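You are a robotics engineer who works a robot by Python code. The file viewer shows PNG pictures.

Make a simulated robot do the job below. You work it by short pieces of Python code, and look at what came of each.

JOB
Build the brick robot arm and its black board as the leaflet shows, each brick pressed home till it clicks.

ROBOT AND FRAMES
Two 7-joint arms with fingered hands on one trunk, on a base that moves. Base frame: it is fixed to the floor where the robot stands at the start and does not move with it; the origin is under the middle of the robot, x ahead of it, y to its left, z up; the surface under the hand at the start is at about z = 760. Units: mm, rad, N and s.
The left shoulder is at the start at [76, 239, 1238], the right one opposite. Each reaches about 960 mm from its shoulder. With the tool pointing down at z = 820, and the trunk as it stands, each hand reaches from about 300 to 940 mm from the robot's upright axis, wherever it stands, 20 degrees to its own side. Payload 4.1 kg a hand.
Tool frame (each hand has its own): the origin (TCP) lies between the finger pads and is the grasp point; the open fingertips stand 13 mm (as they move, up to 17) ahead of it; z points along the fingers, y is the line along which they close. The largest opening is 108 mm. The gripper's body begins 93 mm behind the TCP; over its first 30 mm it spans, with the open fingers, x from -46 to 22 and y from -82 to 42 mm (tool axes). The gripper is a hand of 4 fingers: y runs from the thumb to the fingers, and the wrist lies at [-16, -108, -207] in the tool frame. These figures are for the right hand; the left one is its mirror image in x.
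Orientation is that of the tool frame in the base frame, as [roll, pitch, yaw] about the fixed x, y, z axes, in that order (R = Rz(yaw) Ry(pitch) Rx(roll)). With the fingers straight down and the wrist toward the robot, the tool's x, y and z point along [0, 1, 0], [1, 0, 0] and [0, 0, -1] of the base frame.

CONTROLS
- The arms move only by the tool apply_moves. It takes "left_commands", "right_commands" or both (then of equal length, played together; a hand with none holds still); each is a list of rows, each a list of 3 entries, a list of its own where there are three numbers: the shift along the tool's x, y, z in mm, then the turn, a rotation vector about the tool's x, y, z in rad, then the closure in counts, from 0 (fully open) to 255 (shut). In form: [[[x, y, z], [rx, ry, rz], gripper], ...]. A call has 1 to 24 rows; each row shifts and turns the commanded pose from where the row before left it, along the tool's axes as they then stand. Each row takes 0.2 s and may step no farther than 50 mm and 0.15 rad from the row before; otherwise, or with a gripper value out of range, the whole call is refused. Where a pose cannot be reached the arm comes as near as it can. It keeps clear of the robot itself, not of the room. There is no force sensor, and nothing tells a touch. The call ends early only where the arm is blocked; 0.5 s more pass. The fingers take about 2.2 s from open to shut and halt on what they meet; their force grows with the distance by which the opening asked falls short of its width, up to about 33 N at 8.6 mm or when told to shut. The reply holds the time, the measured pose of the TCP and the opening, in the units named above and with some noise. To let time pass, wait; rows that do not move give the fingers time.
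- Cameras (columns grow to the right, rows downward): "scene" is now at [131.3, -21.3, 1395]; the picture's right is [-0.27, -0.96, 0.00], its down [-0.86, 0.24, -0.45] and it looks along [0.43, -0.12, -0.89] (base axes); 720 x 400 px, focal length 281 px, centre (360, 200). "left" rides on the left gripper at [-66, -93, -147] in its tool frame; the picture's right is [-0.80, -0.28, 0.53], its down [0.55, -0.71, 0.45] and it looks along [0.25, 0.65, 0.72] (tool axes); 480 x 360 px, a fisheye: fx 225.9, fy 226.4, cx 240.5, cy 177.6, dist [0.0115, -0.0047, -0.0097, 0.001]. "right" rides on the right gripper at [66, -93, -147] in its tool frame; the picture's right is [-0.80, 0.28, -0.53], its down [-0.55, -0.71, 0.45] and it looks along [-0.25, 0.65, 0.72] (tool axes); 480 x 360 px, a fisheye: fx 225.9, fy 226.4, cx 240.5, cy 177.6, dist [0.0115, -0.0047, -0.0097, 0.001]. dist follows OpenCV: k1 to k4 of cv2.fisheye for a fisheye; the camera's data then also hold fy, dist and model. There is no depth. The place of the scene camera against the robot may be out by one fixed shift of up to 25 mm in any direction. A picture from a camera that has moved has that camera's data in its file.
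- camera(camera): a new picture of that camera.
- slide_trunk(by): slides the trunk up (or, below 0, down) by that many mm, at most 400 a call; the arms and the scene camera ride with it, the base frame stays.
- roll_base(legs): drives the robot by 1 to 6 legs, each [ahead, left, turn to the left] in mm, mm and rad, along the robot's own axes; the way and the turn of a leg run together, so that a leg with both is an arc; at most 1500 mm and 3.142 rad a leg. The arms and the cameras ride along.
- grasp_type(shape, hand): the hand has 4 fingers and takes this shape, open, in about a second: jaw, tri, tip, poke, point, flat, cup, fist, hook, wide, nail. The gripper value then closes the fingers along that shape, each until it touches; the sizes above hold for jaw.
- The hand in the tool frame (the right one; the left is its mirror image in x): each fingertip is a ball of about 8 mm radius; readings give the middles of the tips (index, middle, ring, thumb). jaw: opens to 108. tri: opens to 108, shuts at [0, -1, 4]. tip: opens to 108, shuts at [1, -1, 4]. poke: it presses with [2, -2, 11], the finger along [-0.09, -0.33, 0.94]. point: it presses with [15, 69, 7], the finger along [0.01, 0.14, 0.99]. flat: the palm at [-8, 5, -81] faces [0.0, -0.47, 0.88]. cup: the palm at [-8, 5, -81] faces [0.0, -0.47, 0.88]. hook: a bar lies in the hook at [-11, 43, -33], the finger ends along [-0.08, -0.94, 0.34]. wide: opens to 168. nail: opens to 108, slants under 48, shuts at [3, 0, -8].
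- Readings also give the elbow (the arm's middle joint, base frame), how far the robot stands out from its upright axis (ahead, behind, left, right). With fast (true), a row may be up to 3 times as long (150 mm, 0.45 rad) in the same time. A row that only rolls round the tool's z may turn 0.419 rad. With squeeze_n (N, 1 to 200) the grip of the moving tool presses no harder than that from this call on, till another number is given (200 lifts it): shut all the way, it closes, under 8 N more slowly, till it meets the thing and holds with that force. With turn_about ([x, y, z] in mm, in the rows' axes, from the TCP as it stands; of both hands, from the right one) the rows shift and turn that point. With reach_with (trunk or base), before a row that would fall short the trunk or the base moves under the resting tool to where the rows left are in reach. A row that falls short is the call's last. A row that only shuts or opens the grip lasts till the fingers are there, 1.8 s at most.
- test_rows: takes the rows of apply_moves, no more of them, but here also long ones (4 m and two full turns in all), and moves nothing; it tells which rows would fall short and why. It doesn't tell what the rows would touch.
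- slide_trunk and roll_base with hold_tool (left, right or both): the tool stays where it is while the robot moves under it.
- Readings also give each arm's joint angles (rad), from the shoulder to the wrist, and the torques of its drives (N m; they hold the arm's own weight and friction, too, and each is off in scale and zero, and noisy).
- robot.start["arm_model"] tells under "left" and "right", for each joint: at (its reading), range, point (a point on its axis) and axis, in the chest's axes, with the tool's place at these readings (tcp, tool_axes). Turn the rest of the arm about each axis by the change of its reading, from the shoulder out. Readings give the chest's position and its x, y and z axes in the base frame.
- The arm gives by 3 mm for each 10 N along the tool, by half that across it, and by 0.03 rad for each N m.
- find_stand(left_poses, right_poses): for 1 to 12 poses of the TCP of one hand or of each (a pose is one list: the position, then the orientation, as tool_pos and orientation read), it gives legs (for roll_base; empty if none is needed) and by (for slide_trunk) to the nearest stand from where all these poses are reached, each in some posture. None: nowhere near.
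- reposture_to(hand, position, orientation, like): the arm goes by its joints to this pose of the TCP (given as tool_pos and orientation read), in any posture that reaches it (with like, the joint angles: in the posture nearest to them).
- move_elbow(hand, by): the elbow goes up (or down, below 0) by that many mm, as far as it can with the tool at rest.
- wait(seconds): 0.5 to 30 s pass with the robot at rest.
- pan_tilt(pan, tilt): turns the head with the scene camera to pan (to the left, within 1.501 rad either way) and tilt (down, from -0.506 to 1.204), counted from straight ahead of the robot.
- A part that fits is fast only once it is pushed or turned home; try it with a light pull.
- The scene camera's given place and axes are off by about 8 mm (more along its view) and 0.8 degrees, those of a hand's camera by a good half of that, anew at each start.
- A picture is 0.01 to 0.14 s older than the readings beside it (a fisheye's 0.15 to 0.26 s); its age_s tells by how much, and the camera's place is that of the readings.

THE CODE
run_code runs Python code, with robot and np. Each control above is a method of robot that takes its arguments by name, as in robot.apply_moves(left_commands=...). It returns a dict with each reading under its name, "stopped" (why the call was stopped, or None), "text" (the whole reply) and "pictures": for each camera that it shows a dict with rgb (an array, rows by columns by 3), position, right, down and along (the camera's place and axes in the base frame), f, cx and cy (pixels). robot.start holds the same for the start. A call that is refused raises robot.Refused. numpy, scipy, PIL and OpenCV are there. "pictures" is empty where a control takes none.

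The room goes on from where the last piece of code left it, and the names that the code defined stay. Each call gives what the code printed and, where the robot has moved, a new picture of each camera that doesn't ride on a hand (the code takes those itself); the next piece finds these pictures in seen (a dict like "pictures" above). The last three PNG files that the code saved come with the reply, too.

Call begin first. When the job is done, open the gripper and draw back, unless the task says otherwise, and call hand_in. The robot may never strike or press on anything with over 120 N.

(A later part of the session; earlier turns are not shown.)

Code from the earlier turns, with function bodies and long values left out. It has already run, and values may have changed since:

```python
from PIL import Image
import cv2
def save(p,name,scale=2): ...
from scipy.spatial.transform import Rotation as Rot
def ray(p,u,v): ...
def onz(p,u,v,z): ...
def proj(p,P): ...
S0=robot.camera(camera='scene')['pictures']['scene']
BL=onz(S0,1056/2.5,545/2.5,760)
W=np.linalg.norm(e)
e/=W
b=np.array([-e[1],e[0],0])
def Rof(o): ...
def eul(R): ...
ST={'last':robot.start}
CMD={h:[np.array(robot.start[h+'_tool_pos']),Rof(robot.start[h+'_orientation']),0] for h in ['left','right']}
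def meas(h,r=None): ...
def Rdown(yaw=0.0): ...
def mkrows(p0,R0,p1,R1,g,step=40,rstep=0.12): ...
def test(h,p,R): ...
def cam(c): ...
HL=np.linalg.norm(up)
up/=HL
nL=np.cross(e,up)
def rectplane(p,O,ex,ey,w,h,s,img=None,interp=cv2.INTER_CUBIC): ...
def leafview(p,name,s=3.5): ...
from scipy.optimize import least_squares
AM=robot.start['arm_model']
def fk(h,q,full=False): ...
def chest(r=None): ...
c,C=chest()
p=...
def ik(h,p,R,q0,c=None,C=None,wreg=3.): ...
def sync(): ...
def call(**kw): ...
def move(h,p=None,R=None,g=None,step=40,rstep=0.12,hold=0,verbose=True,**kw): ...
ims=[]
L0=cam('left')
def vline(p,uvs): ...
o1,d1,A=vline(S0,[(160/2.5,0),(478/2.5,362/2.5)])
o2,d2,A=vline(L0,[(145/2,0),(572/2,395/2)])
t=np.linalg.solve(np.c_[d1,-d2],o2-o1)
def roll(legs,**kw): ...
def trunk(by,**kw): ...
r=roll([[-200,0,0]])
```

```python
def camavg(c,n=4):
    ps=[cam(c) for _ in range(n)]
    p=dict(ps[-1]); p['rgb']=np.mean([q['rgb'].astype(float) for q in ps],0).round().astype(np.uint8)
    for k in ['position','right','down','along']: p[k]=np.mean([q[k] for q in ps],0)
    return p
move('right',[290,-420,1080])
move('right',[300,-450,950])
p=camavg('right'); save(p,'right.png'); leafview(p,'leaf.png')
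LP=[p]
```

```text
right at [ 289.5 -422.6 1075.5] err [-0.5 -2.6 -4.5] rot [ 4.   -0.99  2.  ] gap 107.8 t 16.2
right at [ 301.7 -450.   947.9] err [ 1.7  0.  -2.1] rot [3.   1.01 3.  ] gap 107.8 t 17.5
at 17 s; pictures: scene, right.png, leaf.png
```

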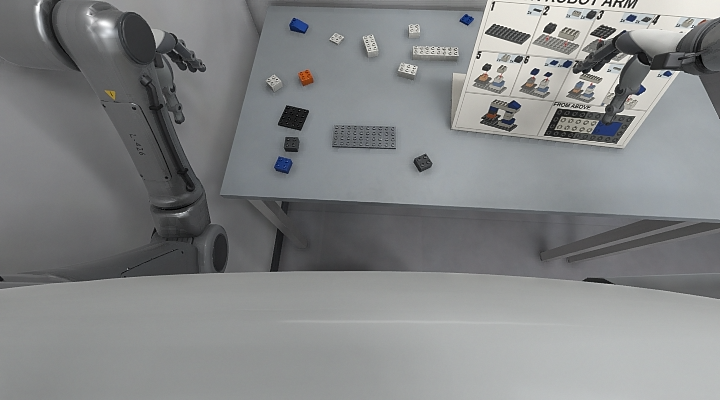

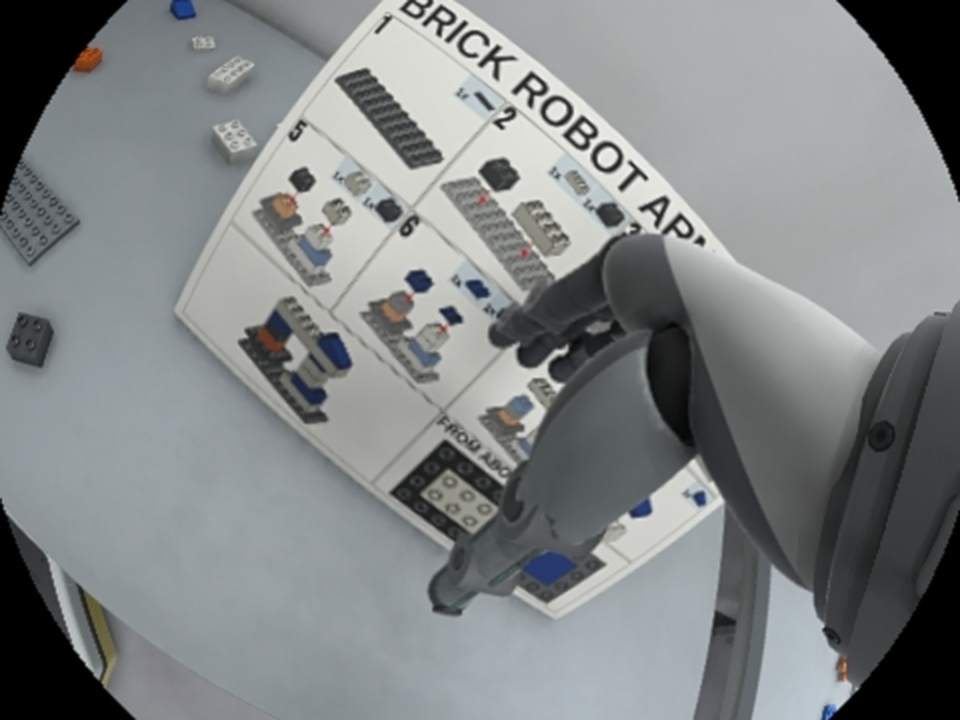

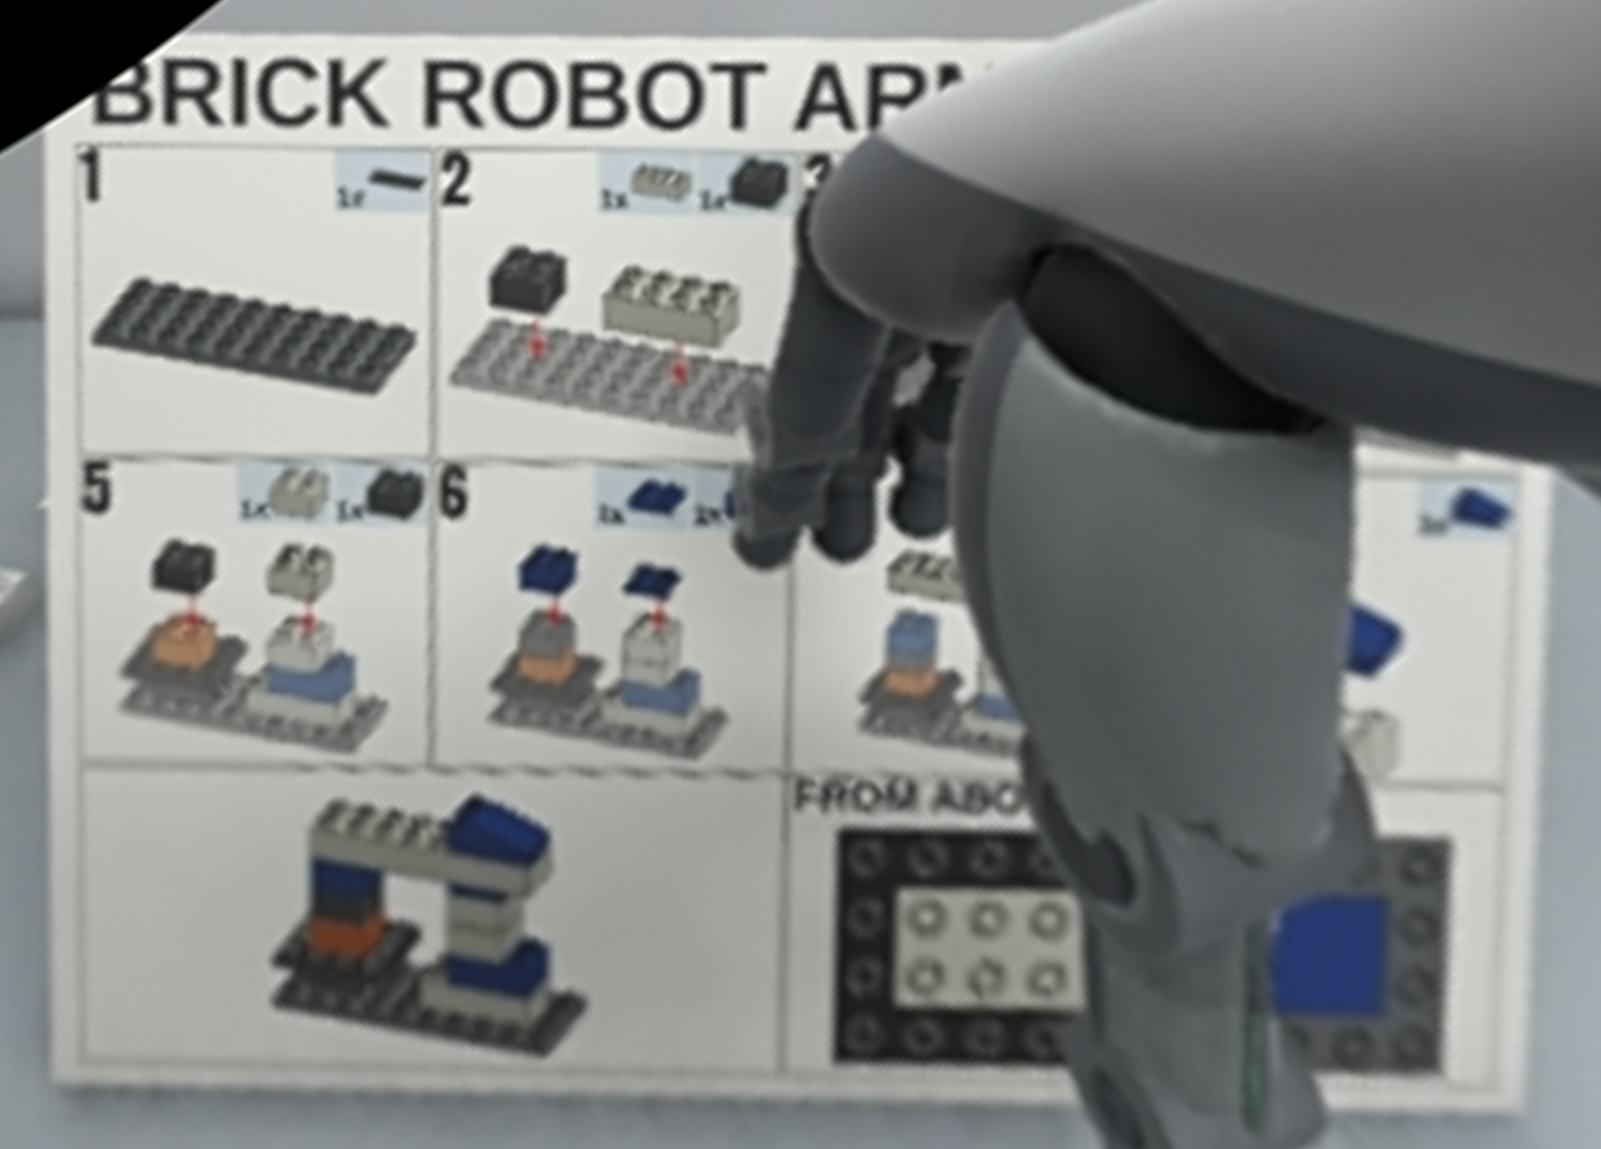

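```python
def handpts(h,p,R,ymax=78):
    s=1 if h=='right' else -1
    return np.array([p+R@np.array([s*x,y,z]) for x in (-51,25) for y in (-70,ymax) for z in (-140,12)])
def leafclear(h,p,R,ymax=78):
    H=handpts(h,p,R,ymax); return ((H-BL)@nL).min(),H[:,2].min()-760
Rt=Rot.from_rotvec(-e*0.40).as_matrix()@Rdown(-0.14); print(Rt)
poses=[]
for s,t in [(150,150),(290,150),(400,150),(400,70),(260,70),(170,70),(170,15)]:
    P=BL+e*s+up*t+nL*110
    print(P,leafclear('right',P,Rt),test('right',P,Rt).split('\n')[0]); poses.append(P)
```

```text
[[ 0.14  0.91 -0.39]
 [ 0.99 -0.13  0.05]
 [-0.   -0.39 -0.92]]
[ 316.45 -387.7   945.47] (np.float64(31.07458390950613), np.float64(144.0401841837362)) every row is in reach
[ 296.96 -526.34  945.47] (np.float64(31.07458390950613), np.float64(144.0401841837362)) every row is in reach
[ 281.65 -635.27  945.47] (np.float64(31.074583909506153), np.float64(144.0401841837362)) right hand would fall short: row 1 (row 1: joint 7 at its end (1 is at the shoulder); short by 68.0 mm and 0.157 rad; another posture of the arm reaches the last pose; with reach_with the robot looks for a place from which the rows are in reach)
[ 239.8  -629.39  877.54] (np.float64(31.07458390950617), np.float64(76.11307167772998)) right hand would fall short: row 1 (row 1: joint 7 at its end (1 is at the shoulder); short by 52.0 mm and 0.122 rad; another posture of the arm reaches the last pose; with reach_with the robot looks for a place from which the rows are in reach)
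[ 259.29 -490.75  877.54] (np.float64(31.074583909506185), np.float64(76.11307167772998)) every row is in reach
[ 271.82 -401.63  877.54] (np.float64(31.074583909506167), np.float64(76.11307167772998)) every row is in reach
[ 243.05 -397.58  830.84] (np.float64(31.074583909506266), np.float64(29.413181829850714)) every row is in reach
at 17 s; pictures: scene
```

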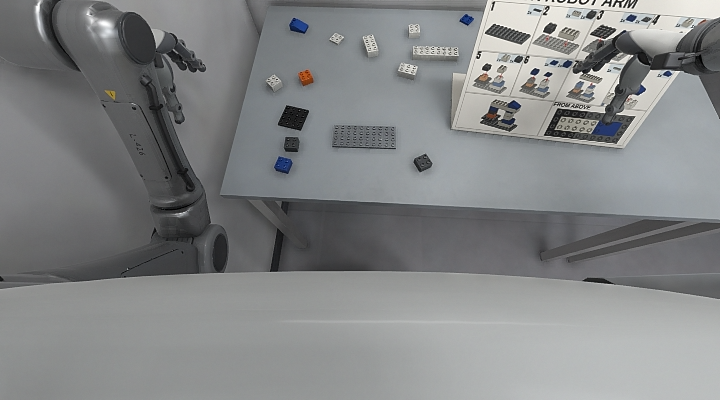

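```python
move('right',[250,-450,950])
roll([[0,-200,0]])
for P in poses: print(test('right',P,Rt).split('\n')[0])
def panel(p,s0,t0,w,h,name,s=7): 
    im=rectplane(p,BL+up*t0+e*s0,e,-up,w,h,s); Image.fromarray(im).save(name); return im
move('right',poses[2]+nL*20,Rt); move('right',poses[2])
p=camavg('right'); LP.append(p); save(p,'right.png'); panel(p,200,300,245,200,'leaf.png',6)
```

```text
right at [ 250.8 -452.   949.6] err [ 0.8 -2.  -0.4] rot [ 2.01 -3.99  1.99] gap 107.8 t 18.4
base [-199.8, -195.1, 0.007] None L [313.9, 116.4, 953.2] R [250.6, -645.9, 948.9]
every row is in reach
every row is in reach
every row is in reach
every row is in reach
every row is in reach
every row is in reach
every row is in reach
right at [ 265.4 -632.5  955.2] err [ 0.57  0.41 -0.84] rot [3.17 7.22 1.18] gap 107.8 t 21.8
right at [ 282.1 -637.1  945.7] err [ 0.45 -1.83  0.23] rot [2.89 5.24 2.18] gap 107.8 t 22.4
at 22 s; pictures: scene, right.png, leaf.png
```

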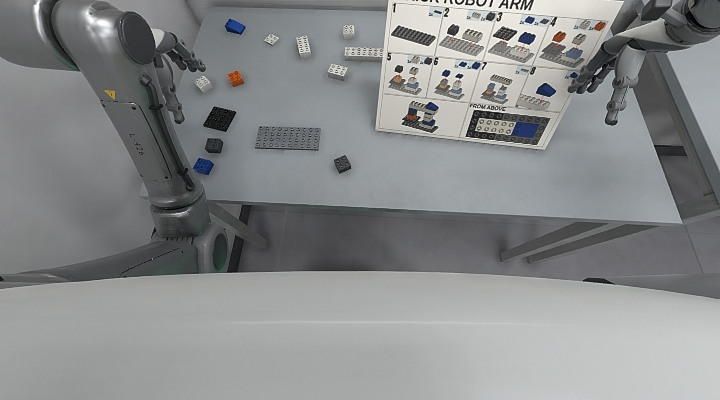

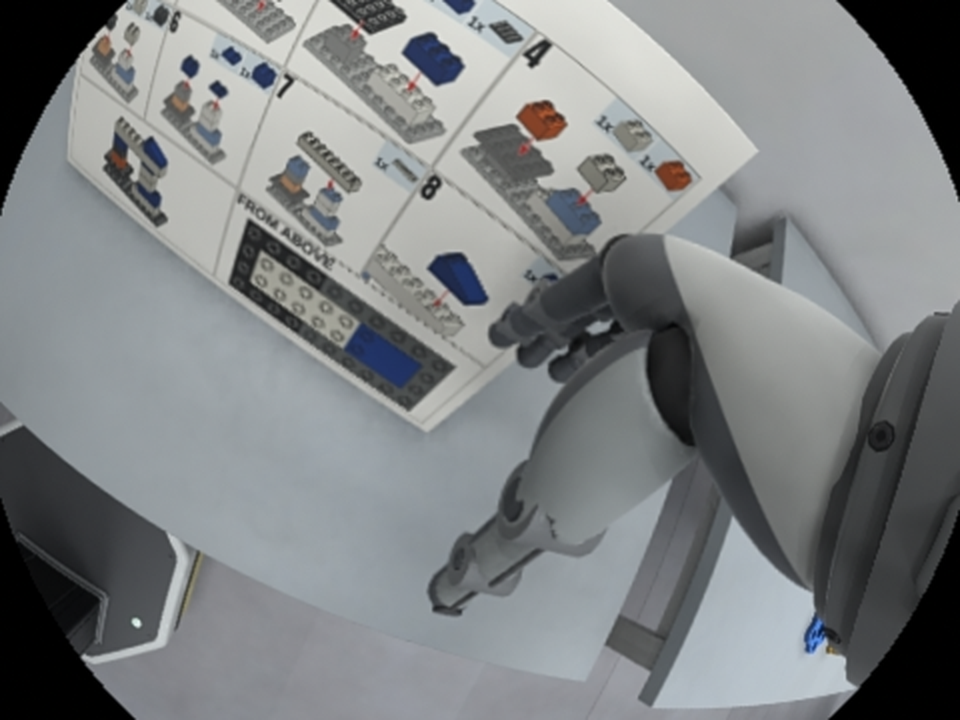

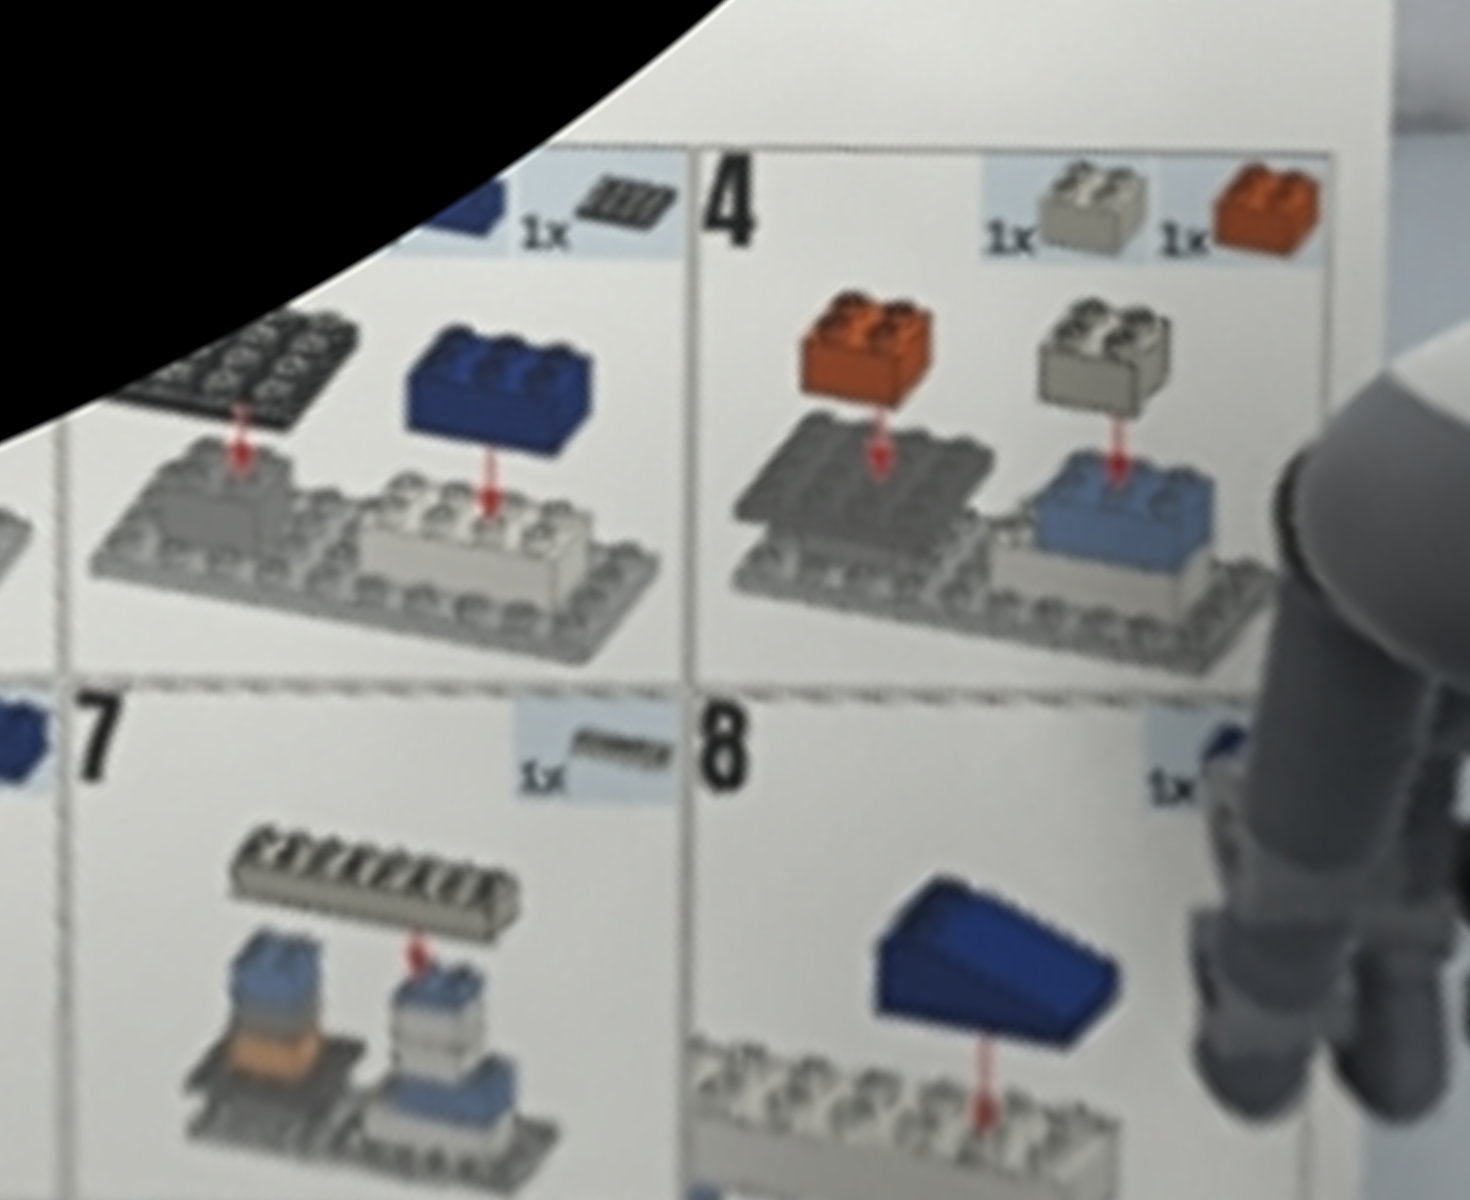

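```python
panel(LP[-1],200,110,245,110,'leaf0.png',6)
move('right',BL+e*200+up*160+nL*110)
p=camavg('right'); LP.append(p); a=panel(p,0,290,240,190,'leaf1.png',6)
move('right',BL+e*190+up*60+nL*110)
p=camavg('right'); LP.append(p); a=panel(p,0,200,240,200,'leaf2.png',6)
```

```text
right at [ 312.3 -438.3  952.8] err [-2.42 -0.35 -1.16] rot [0.35 1.56 2.18] gap 107.8 t 24.2
right at [ 260.1 -420.8  869.7] err [-3.7  -0.1   0.65] rot [-0.64  1.7   5.18] gap 107.8 t 25.4
at 25 s; pictures: scene, leaf0.png, leaf1.png, leaf2.png
```

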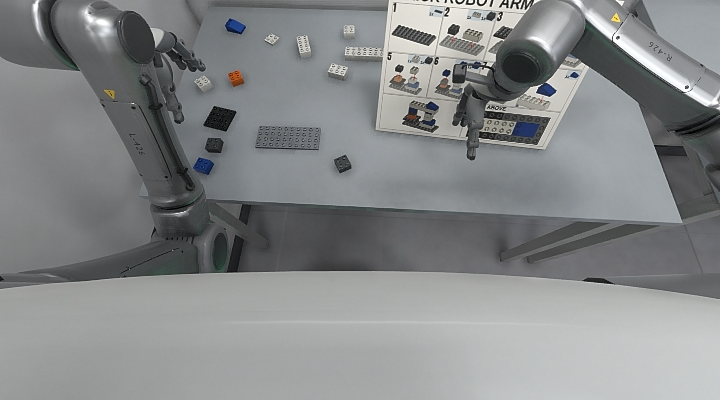

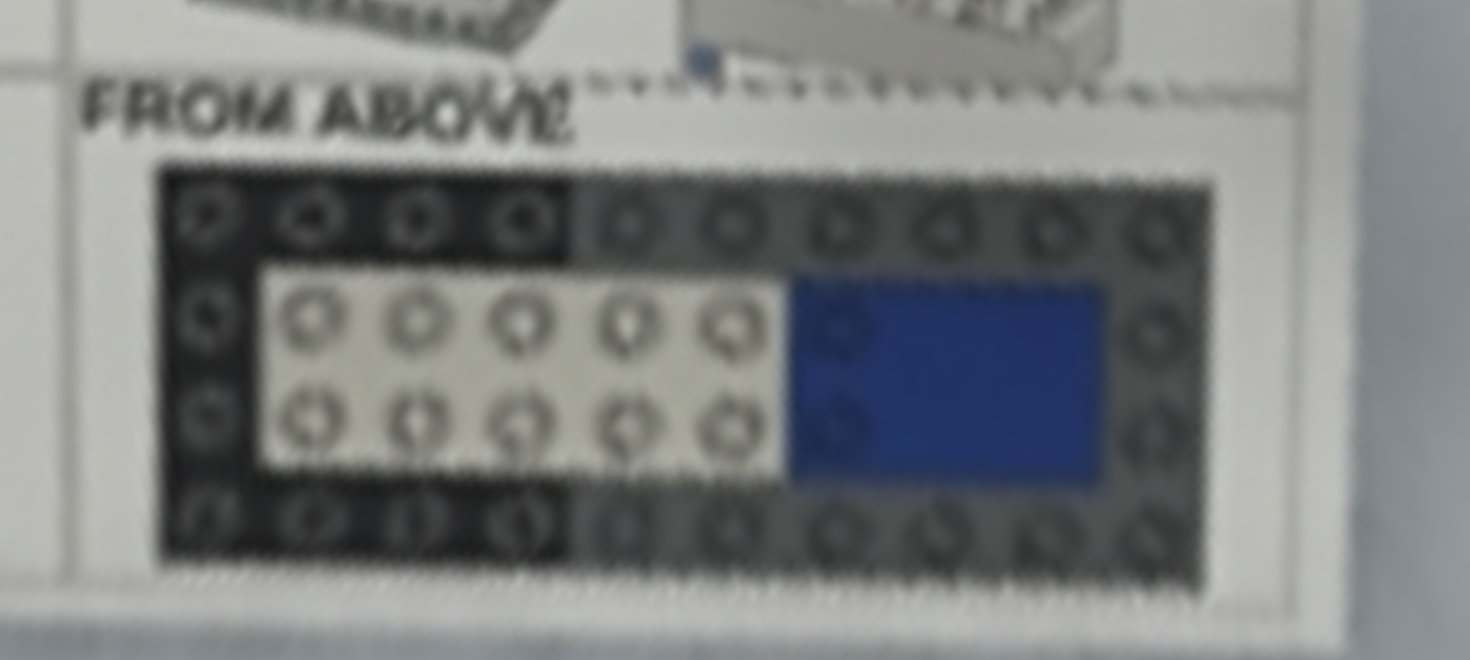

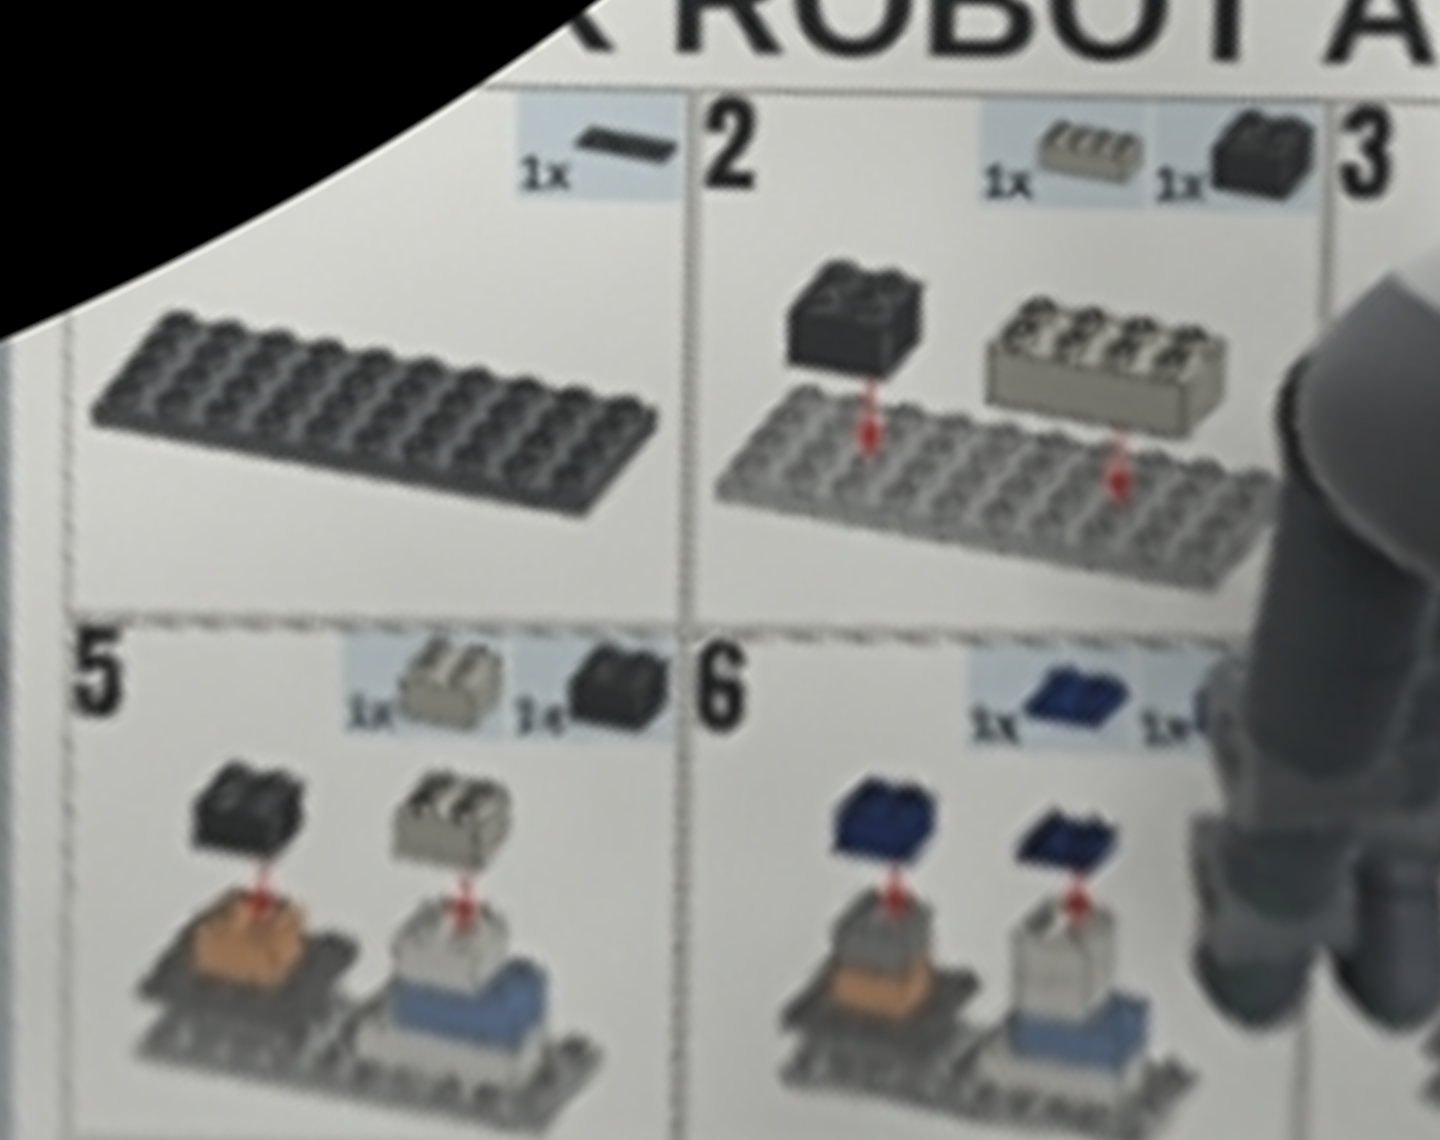

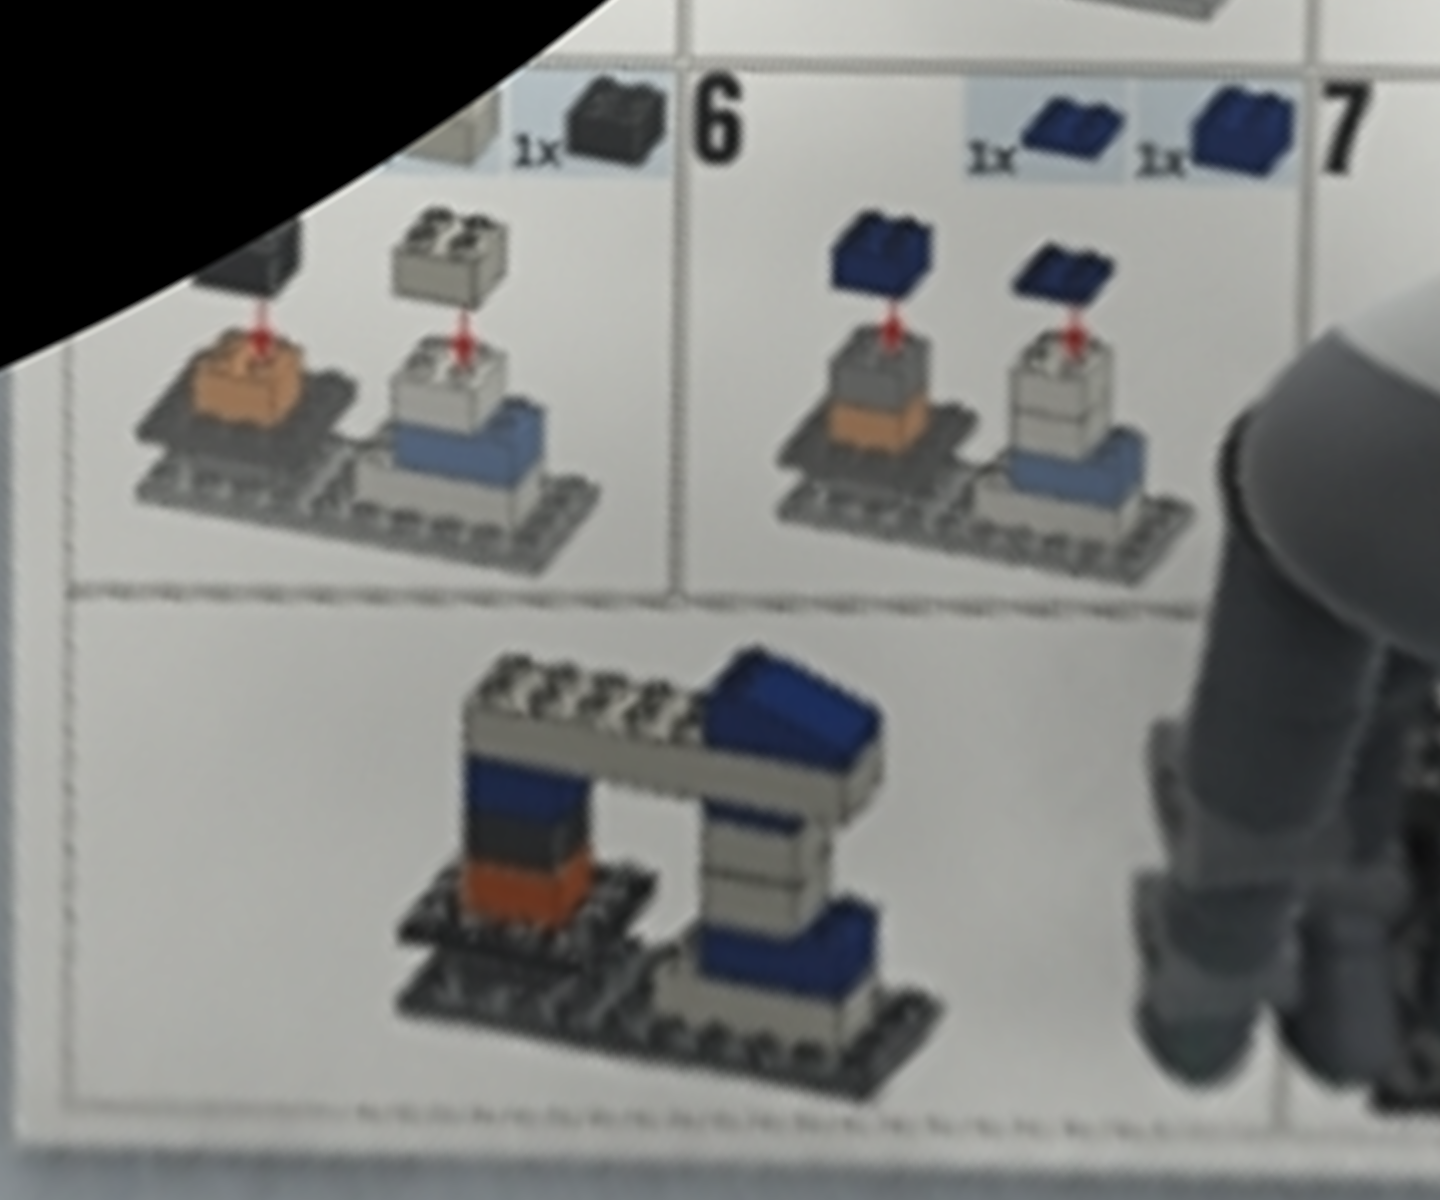

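```python
move('right',[220,-430,900],Rt); move('right',[230,-430,1000],Rdown(0))
p=cam('scene'); print(p['position'])
print('wall foot',onz(p,240,207,0),onz(p,230,270,0))
print('table',onz(p,210,8,760),onz(p,682,223,760),onz(p,215,201,760))
print(ST['last']['text'])
def posture_scan(h,P,R,c,n=12,seed=0):
    rng=np.random.default_rng(seed); rg=np.array(AM[h]['range']); out=[]
    for i in range(n):
        q0=rg[:,0]+(rg[:,1]-rg[:,0])*(0.15+0.7*rng.random(7))
        q,err,mg=ik(h,np.array(P,float),R,q0,np.array(c,float),np.eye(3))
        if err<2 and not any(np.abs(q-o[0]).max()<0.2 for o in out):
            out.append((q,mg,fk(h,q,True)[2][3][0]+c))
    return out
for h,c in [('right',[-200,0,1236]),('right',[-150,-50,1236]),('left',[-200,-200,1236]),('left',[-200,-300,1236])]:
    print(h,c)
    for o in posture_scan(h,[330,-10,790],Rdown(0),c): print('  ',o[0],round(o[1],2),o[2])
```

```text
right at [ 218.2 -429.5  900.8] err [-1.8  0.5  0.8] rot [ 0.92 -1.55  1.18] gap 107.8 t 26.3
right at [ 226.8 -428.9  999.6] err [-3.2  1.1 -0.4] rot [-2.99 -5.6   4.21] gap 107.8 t 27.4
[ -79.4 -195.2 1384.1]
wall foot [413.91 433.97   0.  ] [ 91.74 432.18   0.  ]
table [825.59 291.43 760.  ] [ 105.3  -937.02  760.  ] [158.1  150.31 760.  ]
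time_s: 27.4
left_tool_pos: [313.3, 117.0, 954.0]
left_orientation: [-3.14, 0.0, 1.574]
left_finger_gap: 107.8
left_shape: jaw
left_fingertips: [[-8.9, 60.4, 3.8], [9.4, 61.9, 3.5], [28.7, 62.5, 0.9], [7.4, -61.3, 2.3]]
left_joint angles: [0.304, 0.138, 0.094, 2.36, 0.131, -2.009, 0.094]
left_joint torques: [11.66, 4.48, 0.44, 4.3, -0.34, 1.05, 0.14]
left_elbow: [16.5, 93.7, 881.1]
right_tool_pos: [226.8, -428.9, 999.6]
right_orientation: [3.136, 0.003, 1.575]
right_finger_gap: 107.8
right_shape: jaw
right_fingertips: [[8.7, 60.4, 3.8], [-9.9, 61.5, 4.2], [-28.4, 62.4, 0.1], [-7.0, -60.9, 2.2]]
right_joint angles: [0.592, 1.175, -0.401, 2.515, -2.225, 1.682, -1.993]
right_joint torques: [13.11, 10.52, 7.05, -0.79, 0.33, -0.43, 0.12]
right_elbow: [46.9, -762.2, 1137.1]
right joints allow a turn about the tool's z of: [0.0, -0.698]
trunk travel left (down, up): [-740.0, 200.0]
robot x, y, heading: [-199.8, -194.9, 0.007]
stands out: [598.0, 289.0, 365.0, 645.0]
chest position: [-199.4, -195.3, 1232.9]
chest axes: [[1.0, 0.0032, -0.0025], [-0.0032, 1.0, 0.0006], [0.0025, -0.0006, 1.0]]
head pan, tilt: [-0.002, 1.201]
right [-200, 0, 1236]
   [ 0.97  0.54 -1.62  1.97  0.27 -1.47  1.84] 0.54 [ 195.91 -359.04 1058.92]
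   [ 1.52  0.42 -1.92  1.77 -2.45  1.14 -1.07] 0.41 [ 269.8  -258.46 1232.29]
   [ 0.31  0.13 -0.86  1.85 -0.2  -1.56  0.94] 0.45 [   8.26 -258.21  878.88]
   [ 0.69  0.46 -1.31  1.93  0.13 -1.55  1.52] 0.45 [ 131.22 -351.79  974.74]
right [-150, -50, 1236]
   [ 0.94  0.41 -1.64  1.99  0.24 -1.62  1.9 ] 0.39 [ 242.67 -363.22 1031.06]
   [ 1.59  0.24 -1.97  1.79 -2.39  1.22 -0.89] 0.47 [ 317.95 -234.12 1239.78]
   [ 0.24  0.02 -0.94  1.85 -0.34 -1.61  0.96] 0.39 [  24.93 -265.91  868.16]
left [-200, -200, 1236]
   [ 0.61  0.92 -1.29  2.12  0.16 -1.26  1.51] 0.4 [  73.3   306.77 1046.84]
   [ 0.95  0.99 -1.37  1.99 -2.66  1.15 -1.66] 0.2 [ 143.35  299.18 1139.8 ]
   [ 0.13  0.39 -0.57  2.06 -0.   -1.44  0.71] 0.45 [-52.54 167.59 883.25]
   [ 0.28  0.66 -0.83  2.09  0.09 -1.39  1.05] 0.42 [ -6.48 249.62 939.89]
left [-200, -300, 1236]
   [ 0.52  1.15 -1.23  2.1   0.19 -1.02  1.46] 0.41 [  23.56  263.1  1095.46]
   [ 0.5   1.12 -0.84  1.95 -2.58  1.02 -2.11] 0.28 [  27.36  260.79 1094.28]
   [ 1.65 -0.29  2.46  1.95 -0.5  -1.12 -1.83] 0.1 [ 216.73 -256.99 1204.15]
   [ 0.04  0.16  0.27  1.98 -2.86  1.43  2.98] 0.0 [-86.31   9.84 861.83]
   [ 0.1   0.68 -0.52  2.09  0.21 -1.28  0.77] 0.43 [-69.71 168.03 934.22]
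at 27 s; pictures: scene
```

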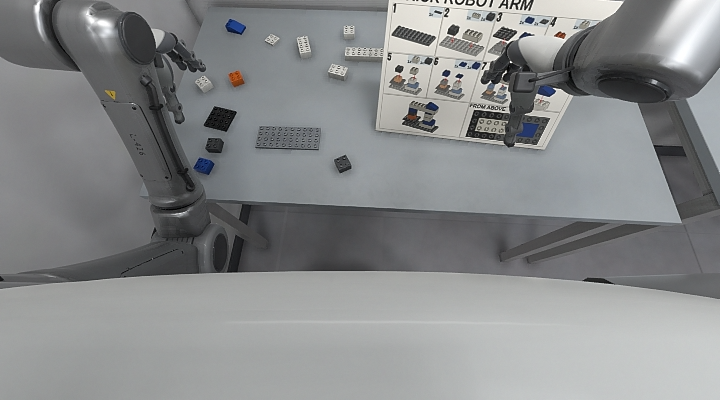

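```python
move('left',[330,40,900],Rdown(0))
p=camavg('left'); save(p,'a.png')
move('left',[330,20,830],Rdown(0))
p=camavg('left'); save(p,'b.png')
def topview(p,cx,cy,z,w=200,h=120,s=7,name=None):
    # picture up = +x, picture right = -y
    im=rectplane(p,np.array([cx+h/2,cy+w/2,z]),np.array([0,-1.,0]),np.array([-1.,0,0]),w,h,s)
    if name: Image.fromarray(im).save(name)
    return im
topview(p,330,-12,766,name='c.png')
print(ST['last']['text'])
```

```text
left at [329.9  41.2 900.7] err [-0.1  1.2  0.7] rot [2.   1.6  3.21] gap 107.8 t 28.6
left at [330.2  21.8 831.1] err [0.2 1.8 1.1] rot [2.   1.6  3.21] gap 107.8 t 30.2
time_s: 30.2
left_tool_pos: [330.2, 21.8, 831.1]
left_orientation: [-3.14, -0.002, 1.574]
left_finger_gap: 107.8
left_shape: jaw
left_fingertips: [[-8.9, 60.4, 3.8], [9.4, 61.9, 3.5], [28.7, 62.5, 0.9], [7.4, -61.3, 2.3]]
left_joint angles: [0.11, 0.222, -0.342, 2.161, -0.012, -1.588, 0.431]
left_joint torques: [9.38, 1.31, 1.76, 5.74, -0.86, 0.99, 0.11]
left_elbow: [-59.7, 120.1, 862.6]
right_tool_pos: [227.3, -428.8, 999.4]
right_orientation: [3.14, 0.002, 1.573]
right_finger_gap: 107.8
right_shape: jaw
right_fingertips: [[8.7, 60.4, 3.8], [-9.9, 61.5, 4.2], [-28.4, 62.4, 0.1], [-7.0, -60.9, 2.2]]
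right_joint angles: [0.593, 1.175, -0.403, 2.512, -2.22, 1.682, -1.993]
right_joint torques: [13.57, 9.69, 6.91, 0.03, 0.35, -0.33, 0.13]
right_elbow: [48.1, -763.6, 1134.9]
left joints allow a turn about the tool's z of: [4.538, -1.047]
trunk travel left (down, up): [-740.0, 200.0]
robot x, y, heading: [-199.8, -194.9, 0.007]
stands out: [613.0, 289.0, 380.0, 645.0]
chest position: [-198.5, -196.2, 1232.3]
chest axes: [[1.0, 0.0032, -0.0027], [-0.0032, 1.0, 0.0008], [0.0027, -0.0008, 1.0]]
head pan, tilt: [-0.002, 1.201]
at 30 s; pictures: scene, a.png, b.png, c.png
```

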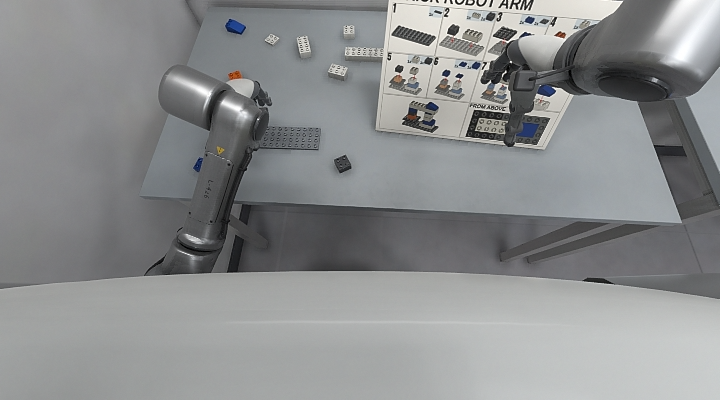

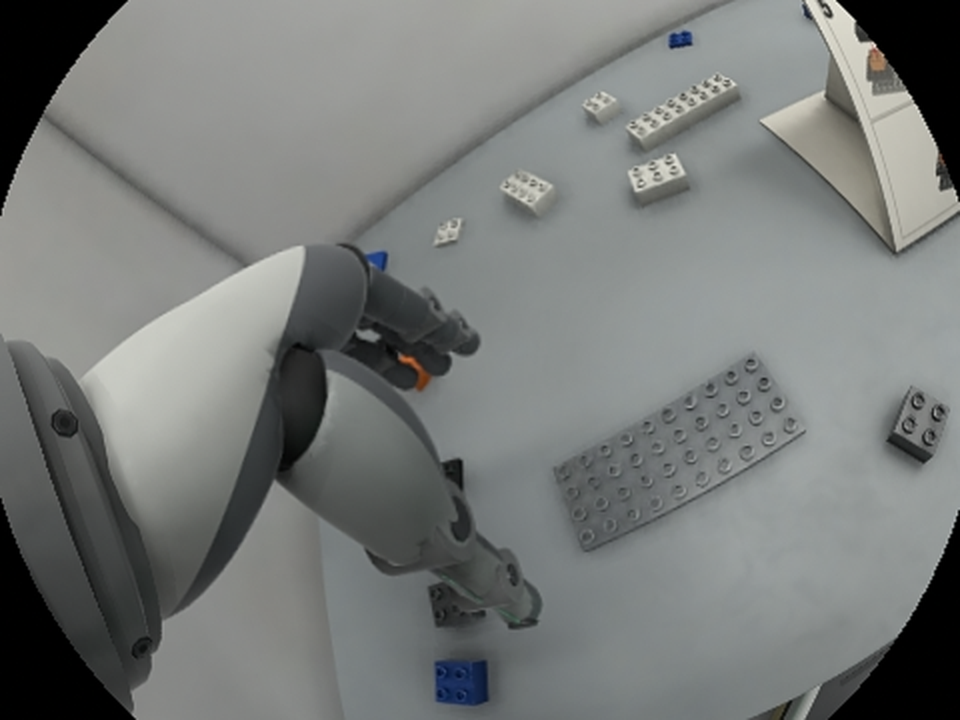

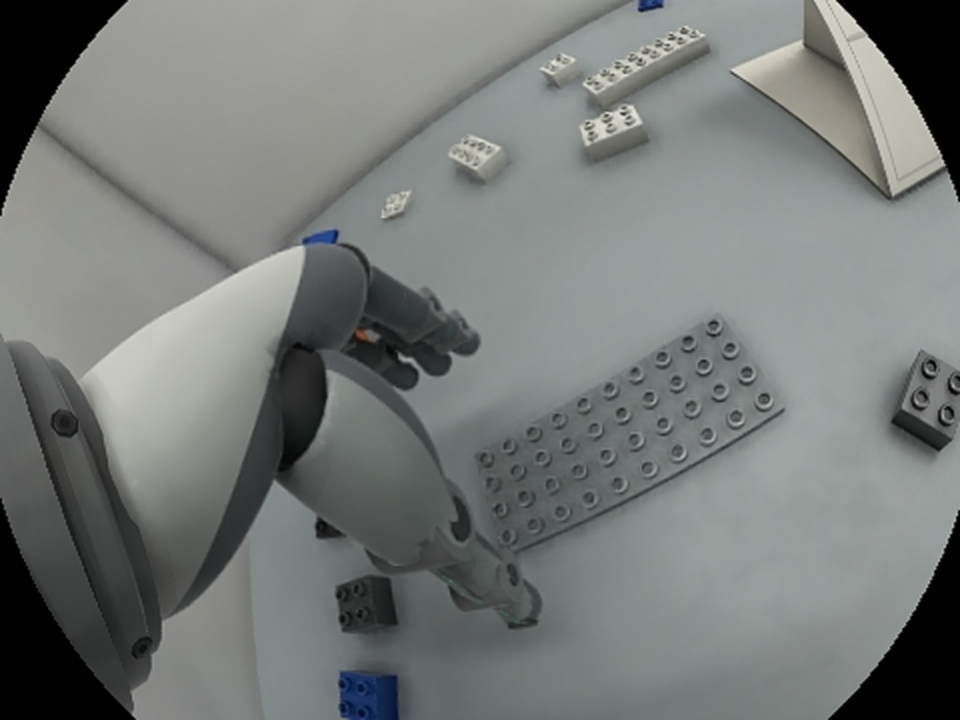

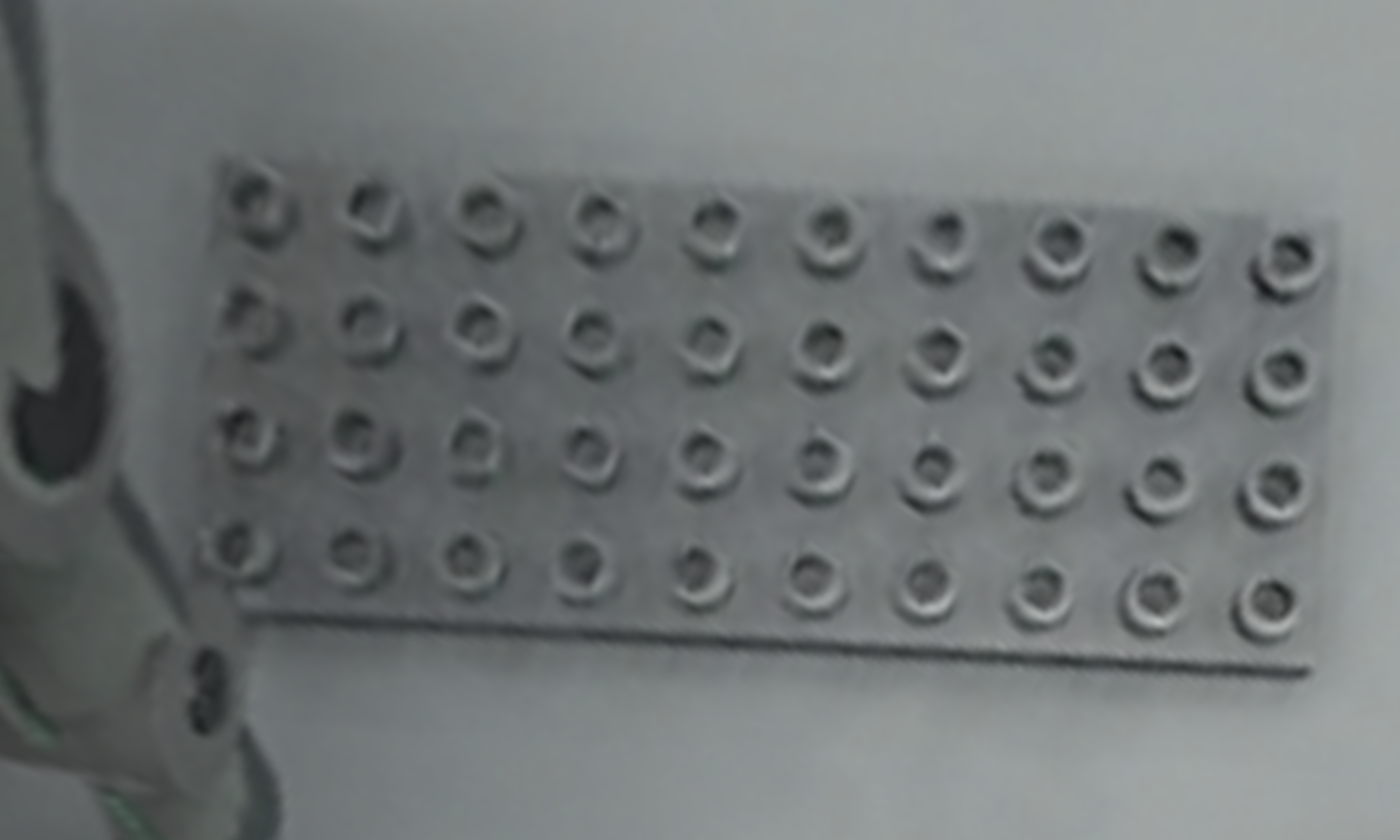

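```python
ps=[cam('left') for _ in range(5)]
print(ps[0]['reply'])
for q in ps: print(q['position'],q['along']*1000,q['age_s'])
for i in range(5):
    r=robot.wait(seconds=0.5); print(r['left_tool_pos'],r['left_orientation'],r['time_s'])
print(np.std([q['rgb'].astype(float) for q in ps],0).mean())
import os; print(os.cpu_count())
try:
    import numba; print('numba')
except Exception as ex: print(ex)
```

```text
{'stopped': None, 'text': 'taken', 'taken': ''}
[235.9 -45.3 979.4] [ 648.3  253.  -718.2] 0.239
[235.9 -45.3 979.4] [ 648.3  253.  -718.2] 0.239
[235.9 -45.3 979.4] [ 648.3  253.  -718.2] 0.239
[235.9 -45.3 979.4] [ 648.3  253.  -718.2] 0.239
[235.9 -45.3 979.4] [ 648.3  253.  -718.2] 0.239
[330.1, 21.6, 831.0] [-3.14, -0.002, 1.574] 30.7
[330.1, 21.5, 831.0] [-3.14, -0.002, 1.574] 31.2
[330.1, 21.6, 831.0] [-3.14, -0.002, 1.574] 31.7
[330.1, 21.6, 831.0] [-3.14, -0.002, 1.574] 32.2
[330.1, 21.6, 831.0] [-3.14, -0.002, 1.574] 32.8
5.223575257937169
2
No module named 'numba'
at 33 s; pictures: scene
```

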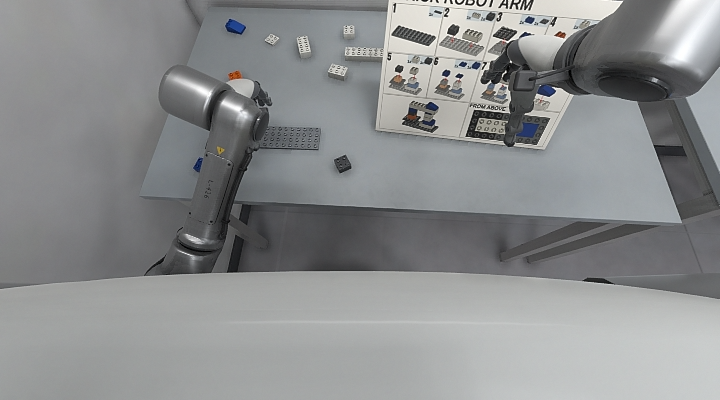

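```python
def wait(s=0.5):
    r=robot.wait(seconds=s); ST['last']=r; return r
def shot(c,n=4,settle=0.5):
    if settle: wait(settle)
    ps=[cam(c) for _ in range(n)]
    p={k:v for k,v in ps[-1].items() if k!='reply'}
    p['f32']=np.mean([q['rgb'].astype(np.float32) for q in ps],0); p['rgb']=p['f32'].round().astype(np.uint8)
    p['cam']=c; p['read']={k:v for k,v in ST['last'].items() if k not in('pictures','text')}
    return p
def Rtool(yaw=0,tx=0,ty=0): return Rot.from_rotvec([tx,ty,0]).as_matrix()@Rdown(yaw)
CAL=[]
plan=[([330,40,830],0,0,0),([360,70,810],0,0,0),([300,30,880],0,0,0),([330,30,830],0.5,0,0),([350,20,830],0.9,0,0),([330,50,840],-0.5,0,0),([300,40,840],-0.9,0,0),
      ([330,50,840],0,0.3,0),([330,50,840],0,-0.3,0),([350,40,840],0,0,0.3),([330,40,840],0,0,-0.35),([400,60,930],0.3,0,0)]
for P,y,tx,ty in plan:
    t=test('left',P,Rtool(y,tx,ty)).split('\n')[0]
    if 'every' not in t: print('skip',P,y,t); continue
    move('left',P,Rtool(y,tx,ty)); CAL.append(shot('left')); print('   elbow',ST['last']['left_elbow'],ST['last']['stands out'])
def sheet(ims,cols,name,scale=1):
    ims=list(ims)
    while len(ims)%cols: ims.append(np.zeros_like(ims[0]))
    A=np.vstack([np.hstack(ims[i:i+cols]) for i in range(0,len(ims),cols)])
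    if scale!=1: A=cv2.resize(A,None,fx=scale,fy=scale,interpolation=cv2.INTER_CUBIC)
    Image.fromarray(A).save(name)
sheet([p['rgb'] for p in CAL],4,'a.png')
```

```text
left at [329.3  41.3 830.9] err [-0.7  1.3  0.9] rot [2.   1.6  3.21] gap 107.8 t 33.5
   elbow [-59.4, 126.2, 864.6] [613.0, 289.0, 391.0, 645.0]
left at [358.4  71.4 811. ] err [-1.6  1.4  1. ] rot [2.   1.6  3.21] gap 107.8 t 35.0
   elbow [-50.5, 145.9, 871.3] [643.0, 289.0, 407.0, 645.0]
left at [299.9  30.4 879.9] err [-0.1  0.4 -0.1] rot [ 2.   -1.59  4.2 ] gap 107.8 t 36.6
   elbow [-51.7, 125.8, 864.2] [585.0, 289.0, 387.0, 645.0]
left at [329.3  29.  830.6] err [-0.7 -1.   0.6] rot [-1.87 -2.84 -0.79] gap 107.8 t 38.8
   elbow [-38.8, 112.2, 865.6] [603.0, 289.0, 374.0, 645.0]
left at [348.7  20.1 831.2] err [-1.3  0.1  1.2] rot [ 3.58  3.54 -3.8 ] gap 107.8 t 40.5
   elbow [-3.3, 52.3, 870.7] [609.0, 289.0, 317.0, 646.0]
left at [329.3  50.  839.4] err [-0.7  0.  -0.6] rot [1.16 0.04 3.2 ] gap 107.8 t 44.0
   elbow [-48.9, 264.9, 927.6] [614.0, 289.0, 537.0, 645.0]
left at [300.3  40.3 839.6] err [ 0.3  0.3 -0.4] rot [-2.49  0.57  5.21] gap 107.8 t 45.8
   elbow [-44.7, 304.2, 959.6] [578.0, 289.0, 580.0, 644.0]
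left at [329.   49.6 841.2] err [-1.  -0.4  1.2] rot [-5.01  2.47  5.96] gap 107.8 t 48.3
   elbow [-23.0, 190.5, 895.2] [613.0, 289.0, 461.0, 645.0]
left at [329.4  50.  841.1] err [-0.6  0.   1.1] rot [-5.    5.34 -1.46] gap 107.8 t 50.3
   elbow [-80.4, 198.1, 884.9] [614.0, 289.0, 465.0, 645.0]
left at [348.9  40.2 840.5] err [-1.1  0.2  0.5] rot [-5.   -0.41  1.2 ] gap 107.8 t 52.0
   elbow [32.4, 189.8, 914.1] [643.0, 289.0, 462.0, 645.0]
left at [328.8  40.8 840.5] err [-1.2  0.8  0.5] rot [-5.   -0.59 -0.79] gap 107.8 t 54.1
   elbow [-127.0, 193.5, 879.2] [604.0, 289.0, 466.0, 645.0]
left at [400.4  60.7 929.2] err [ 0.4  0.7 -0.8] rot [-0.05  6.89  3.21] gap 107.8 t 55.8
   elbow [59.0, 157.7, 914.9] [681.0, 289.0, 425.0, 645.0]
at 56 s; pictures: scene, a.png
```

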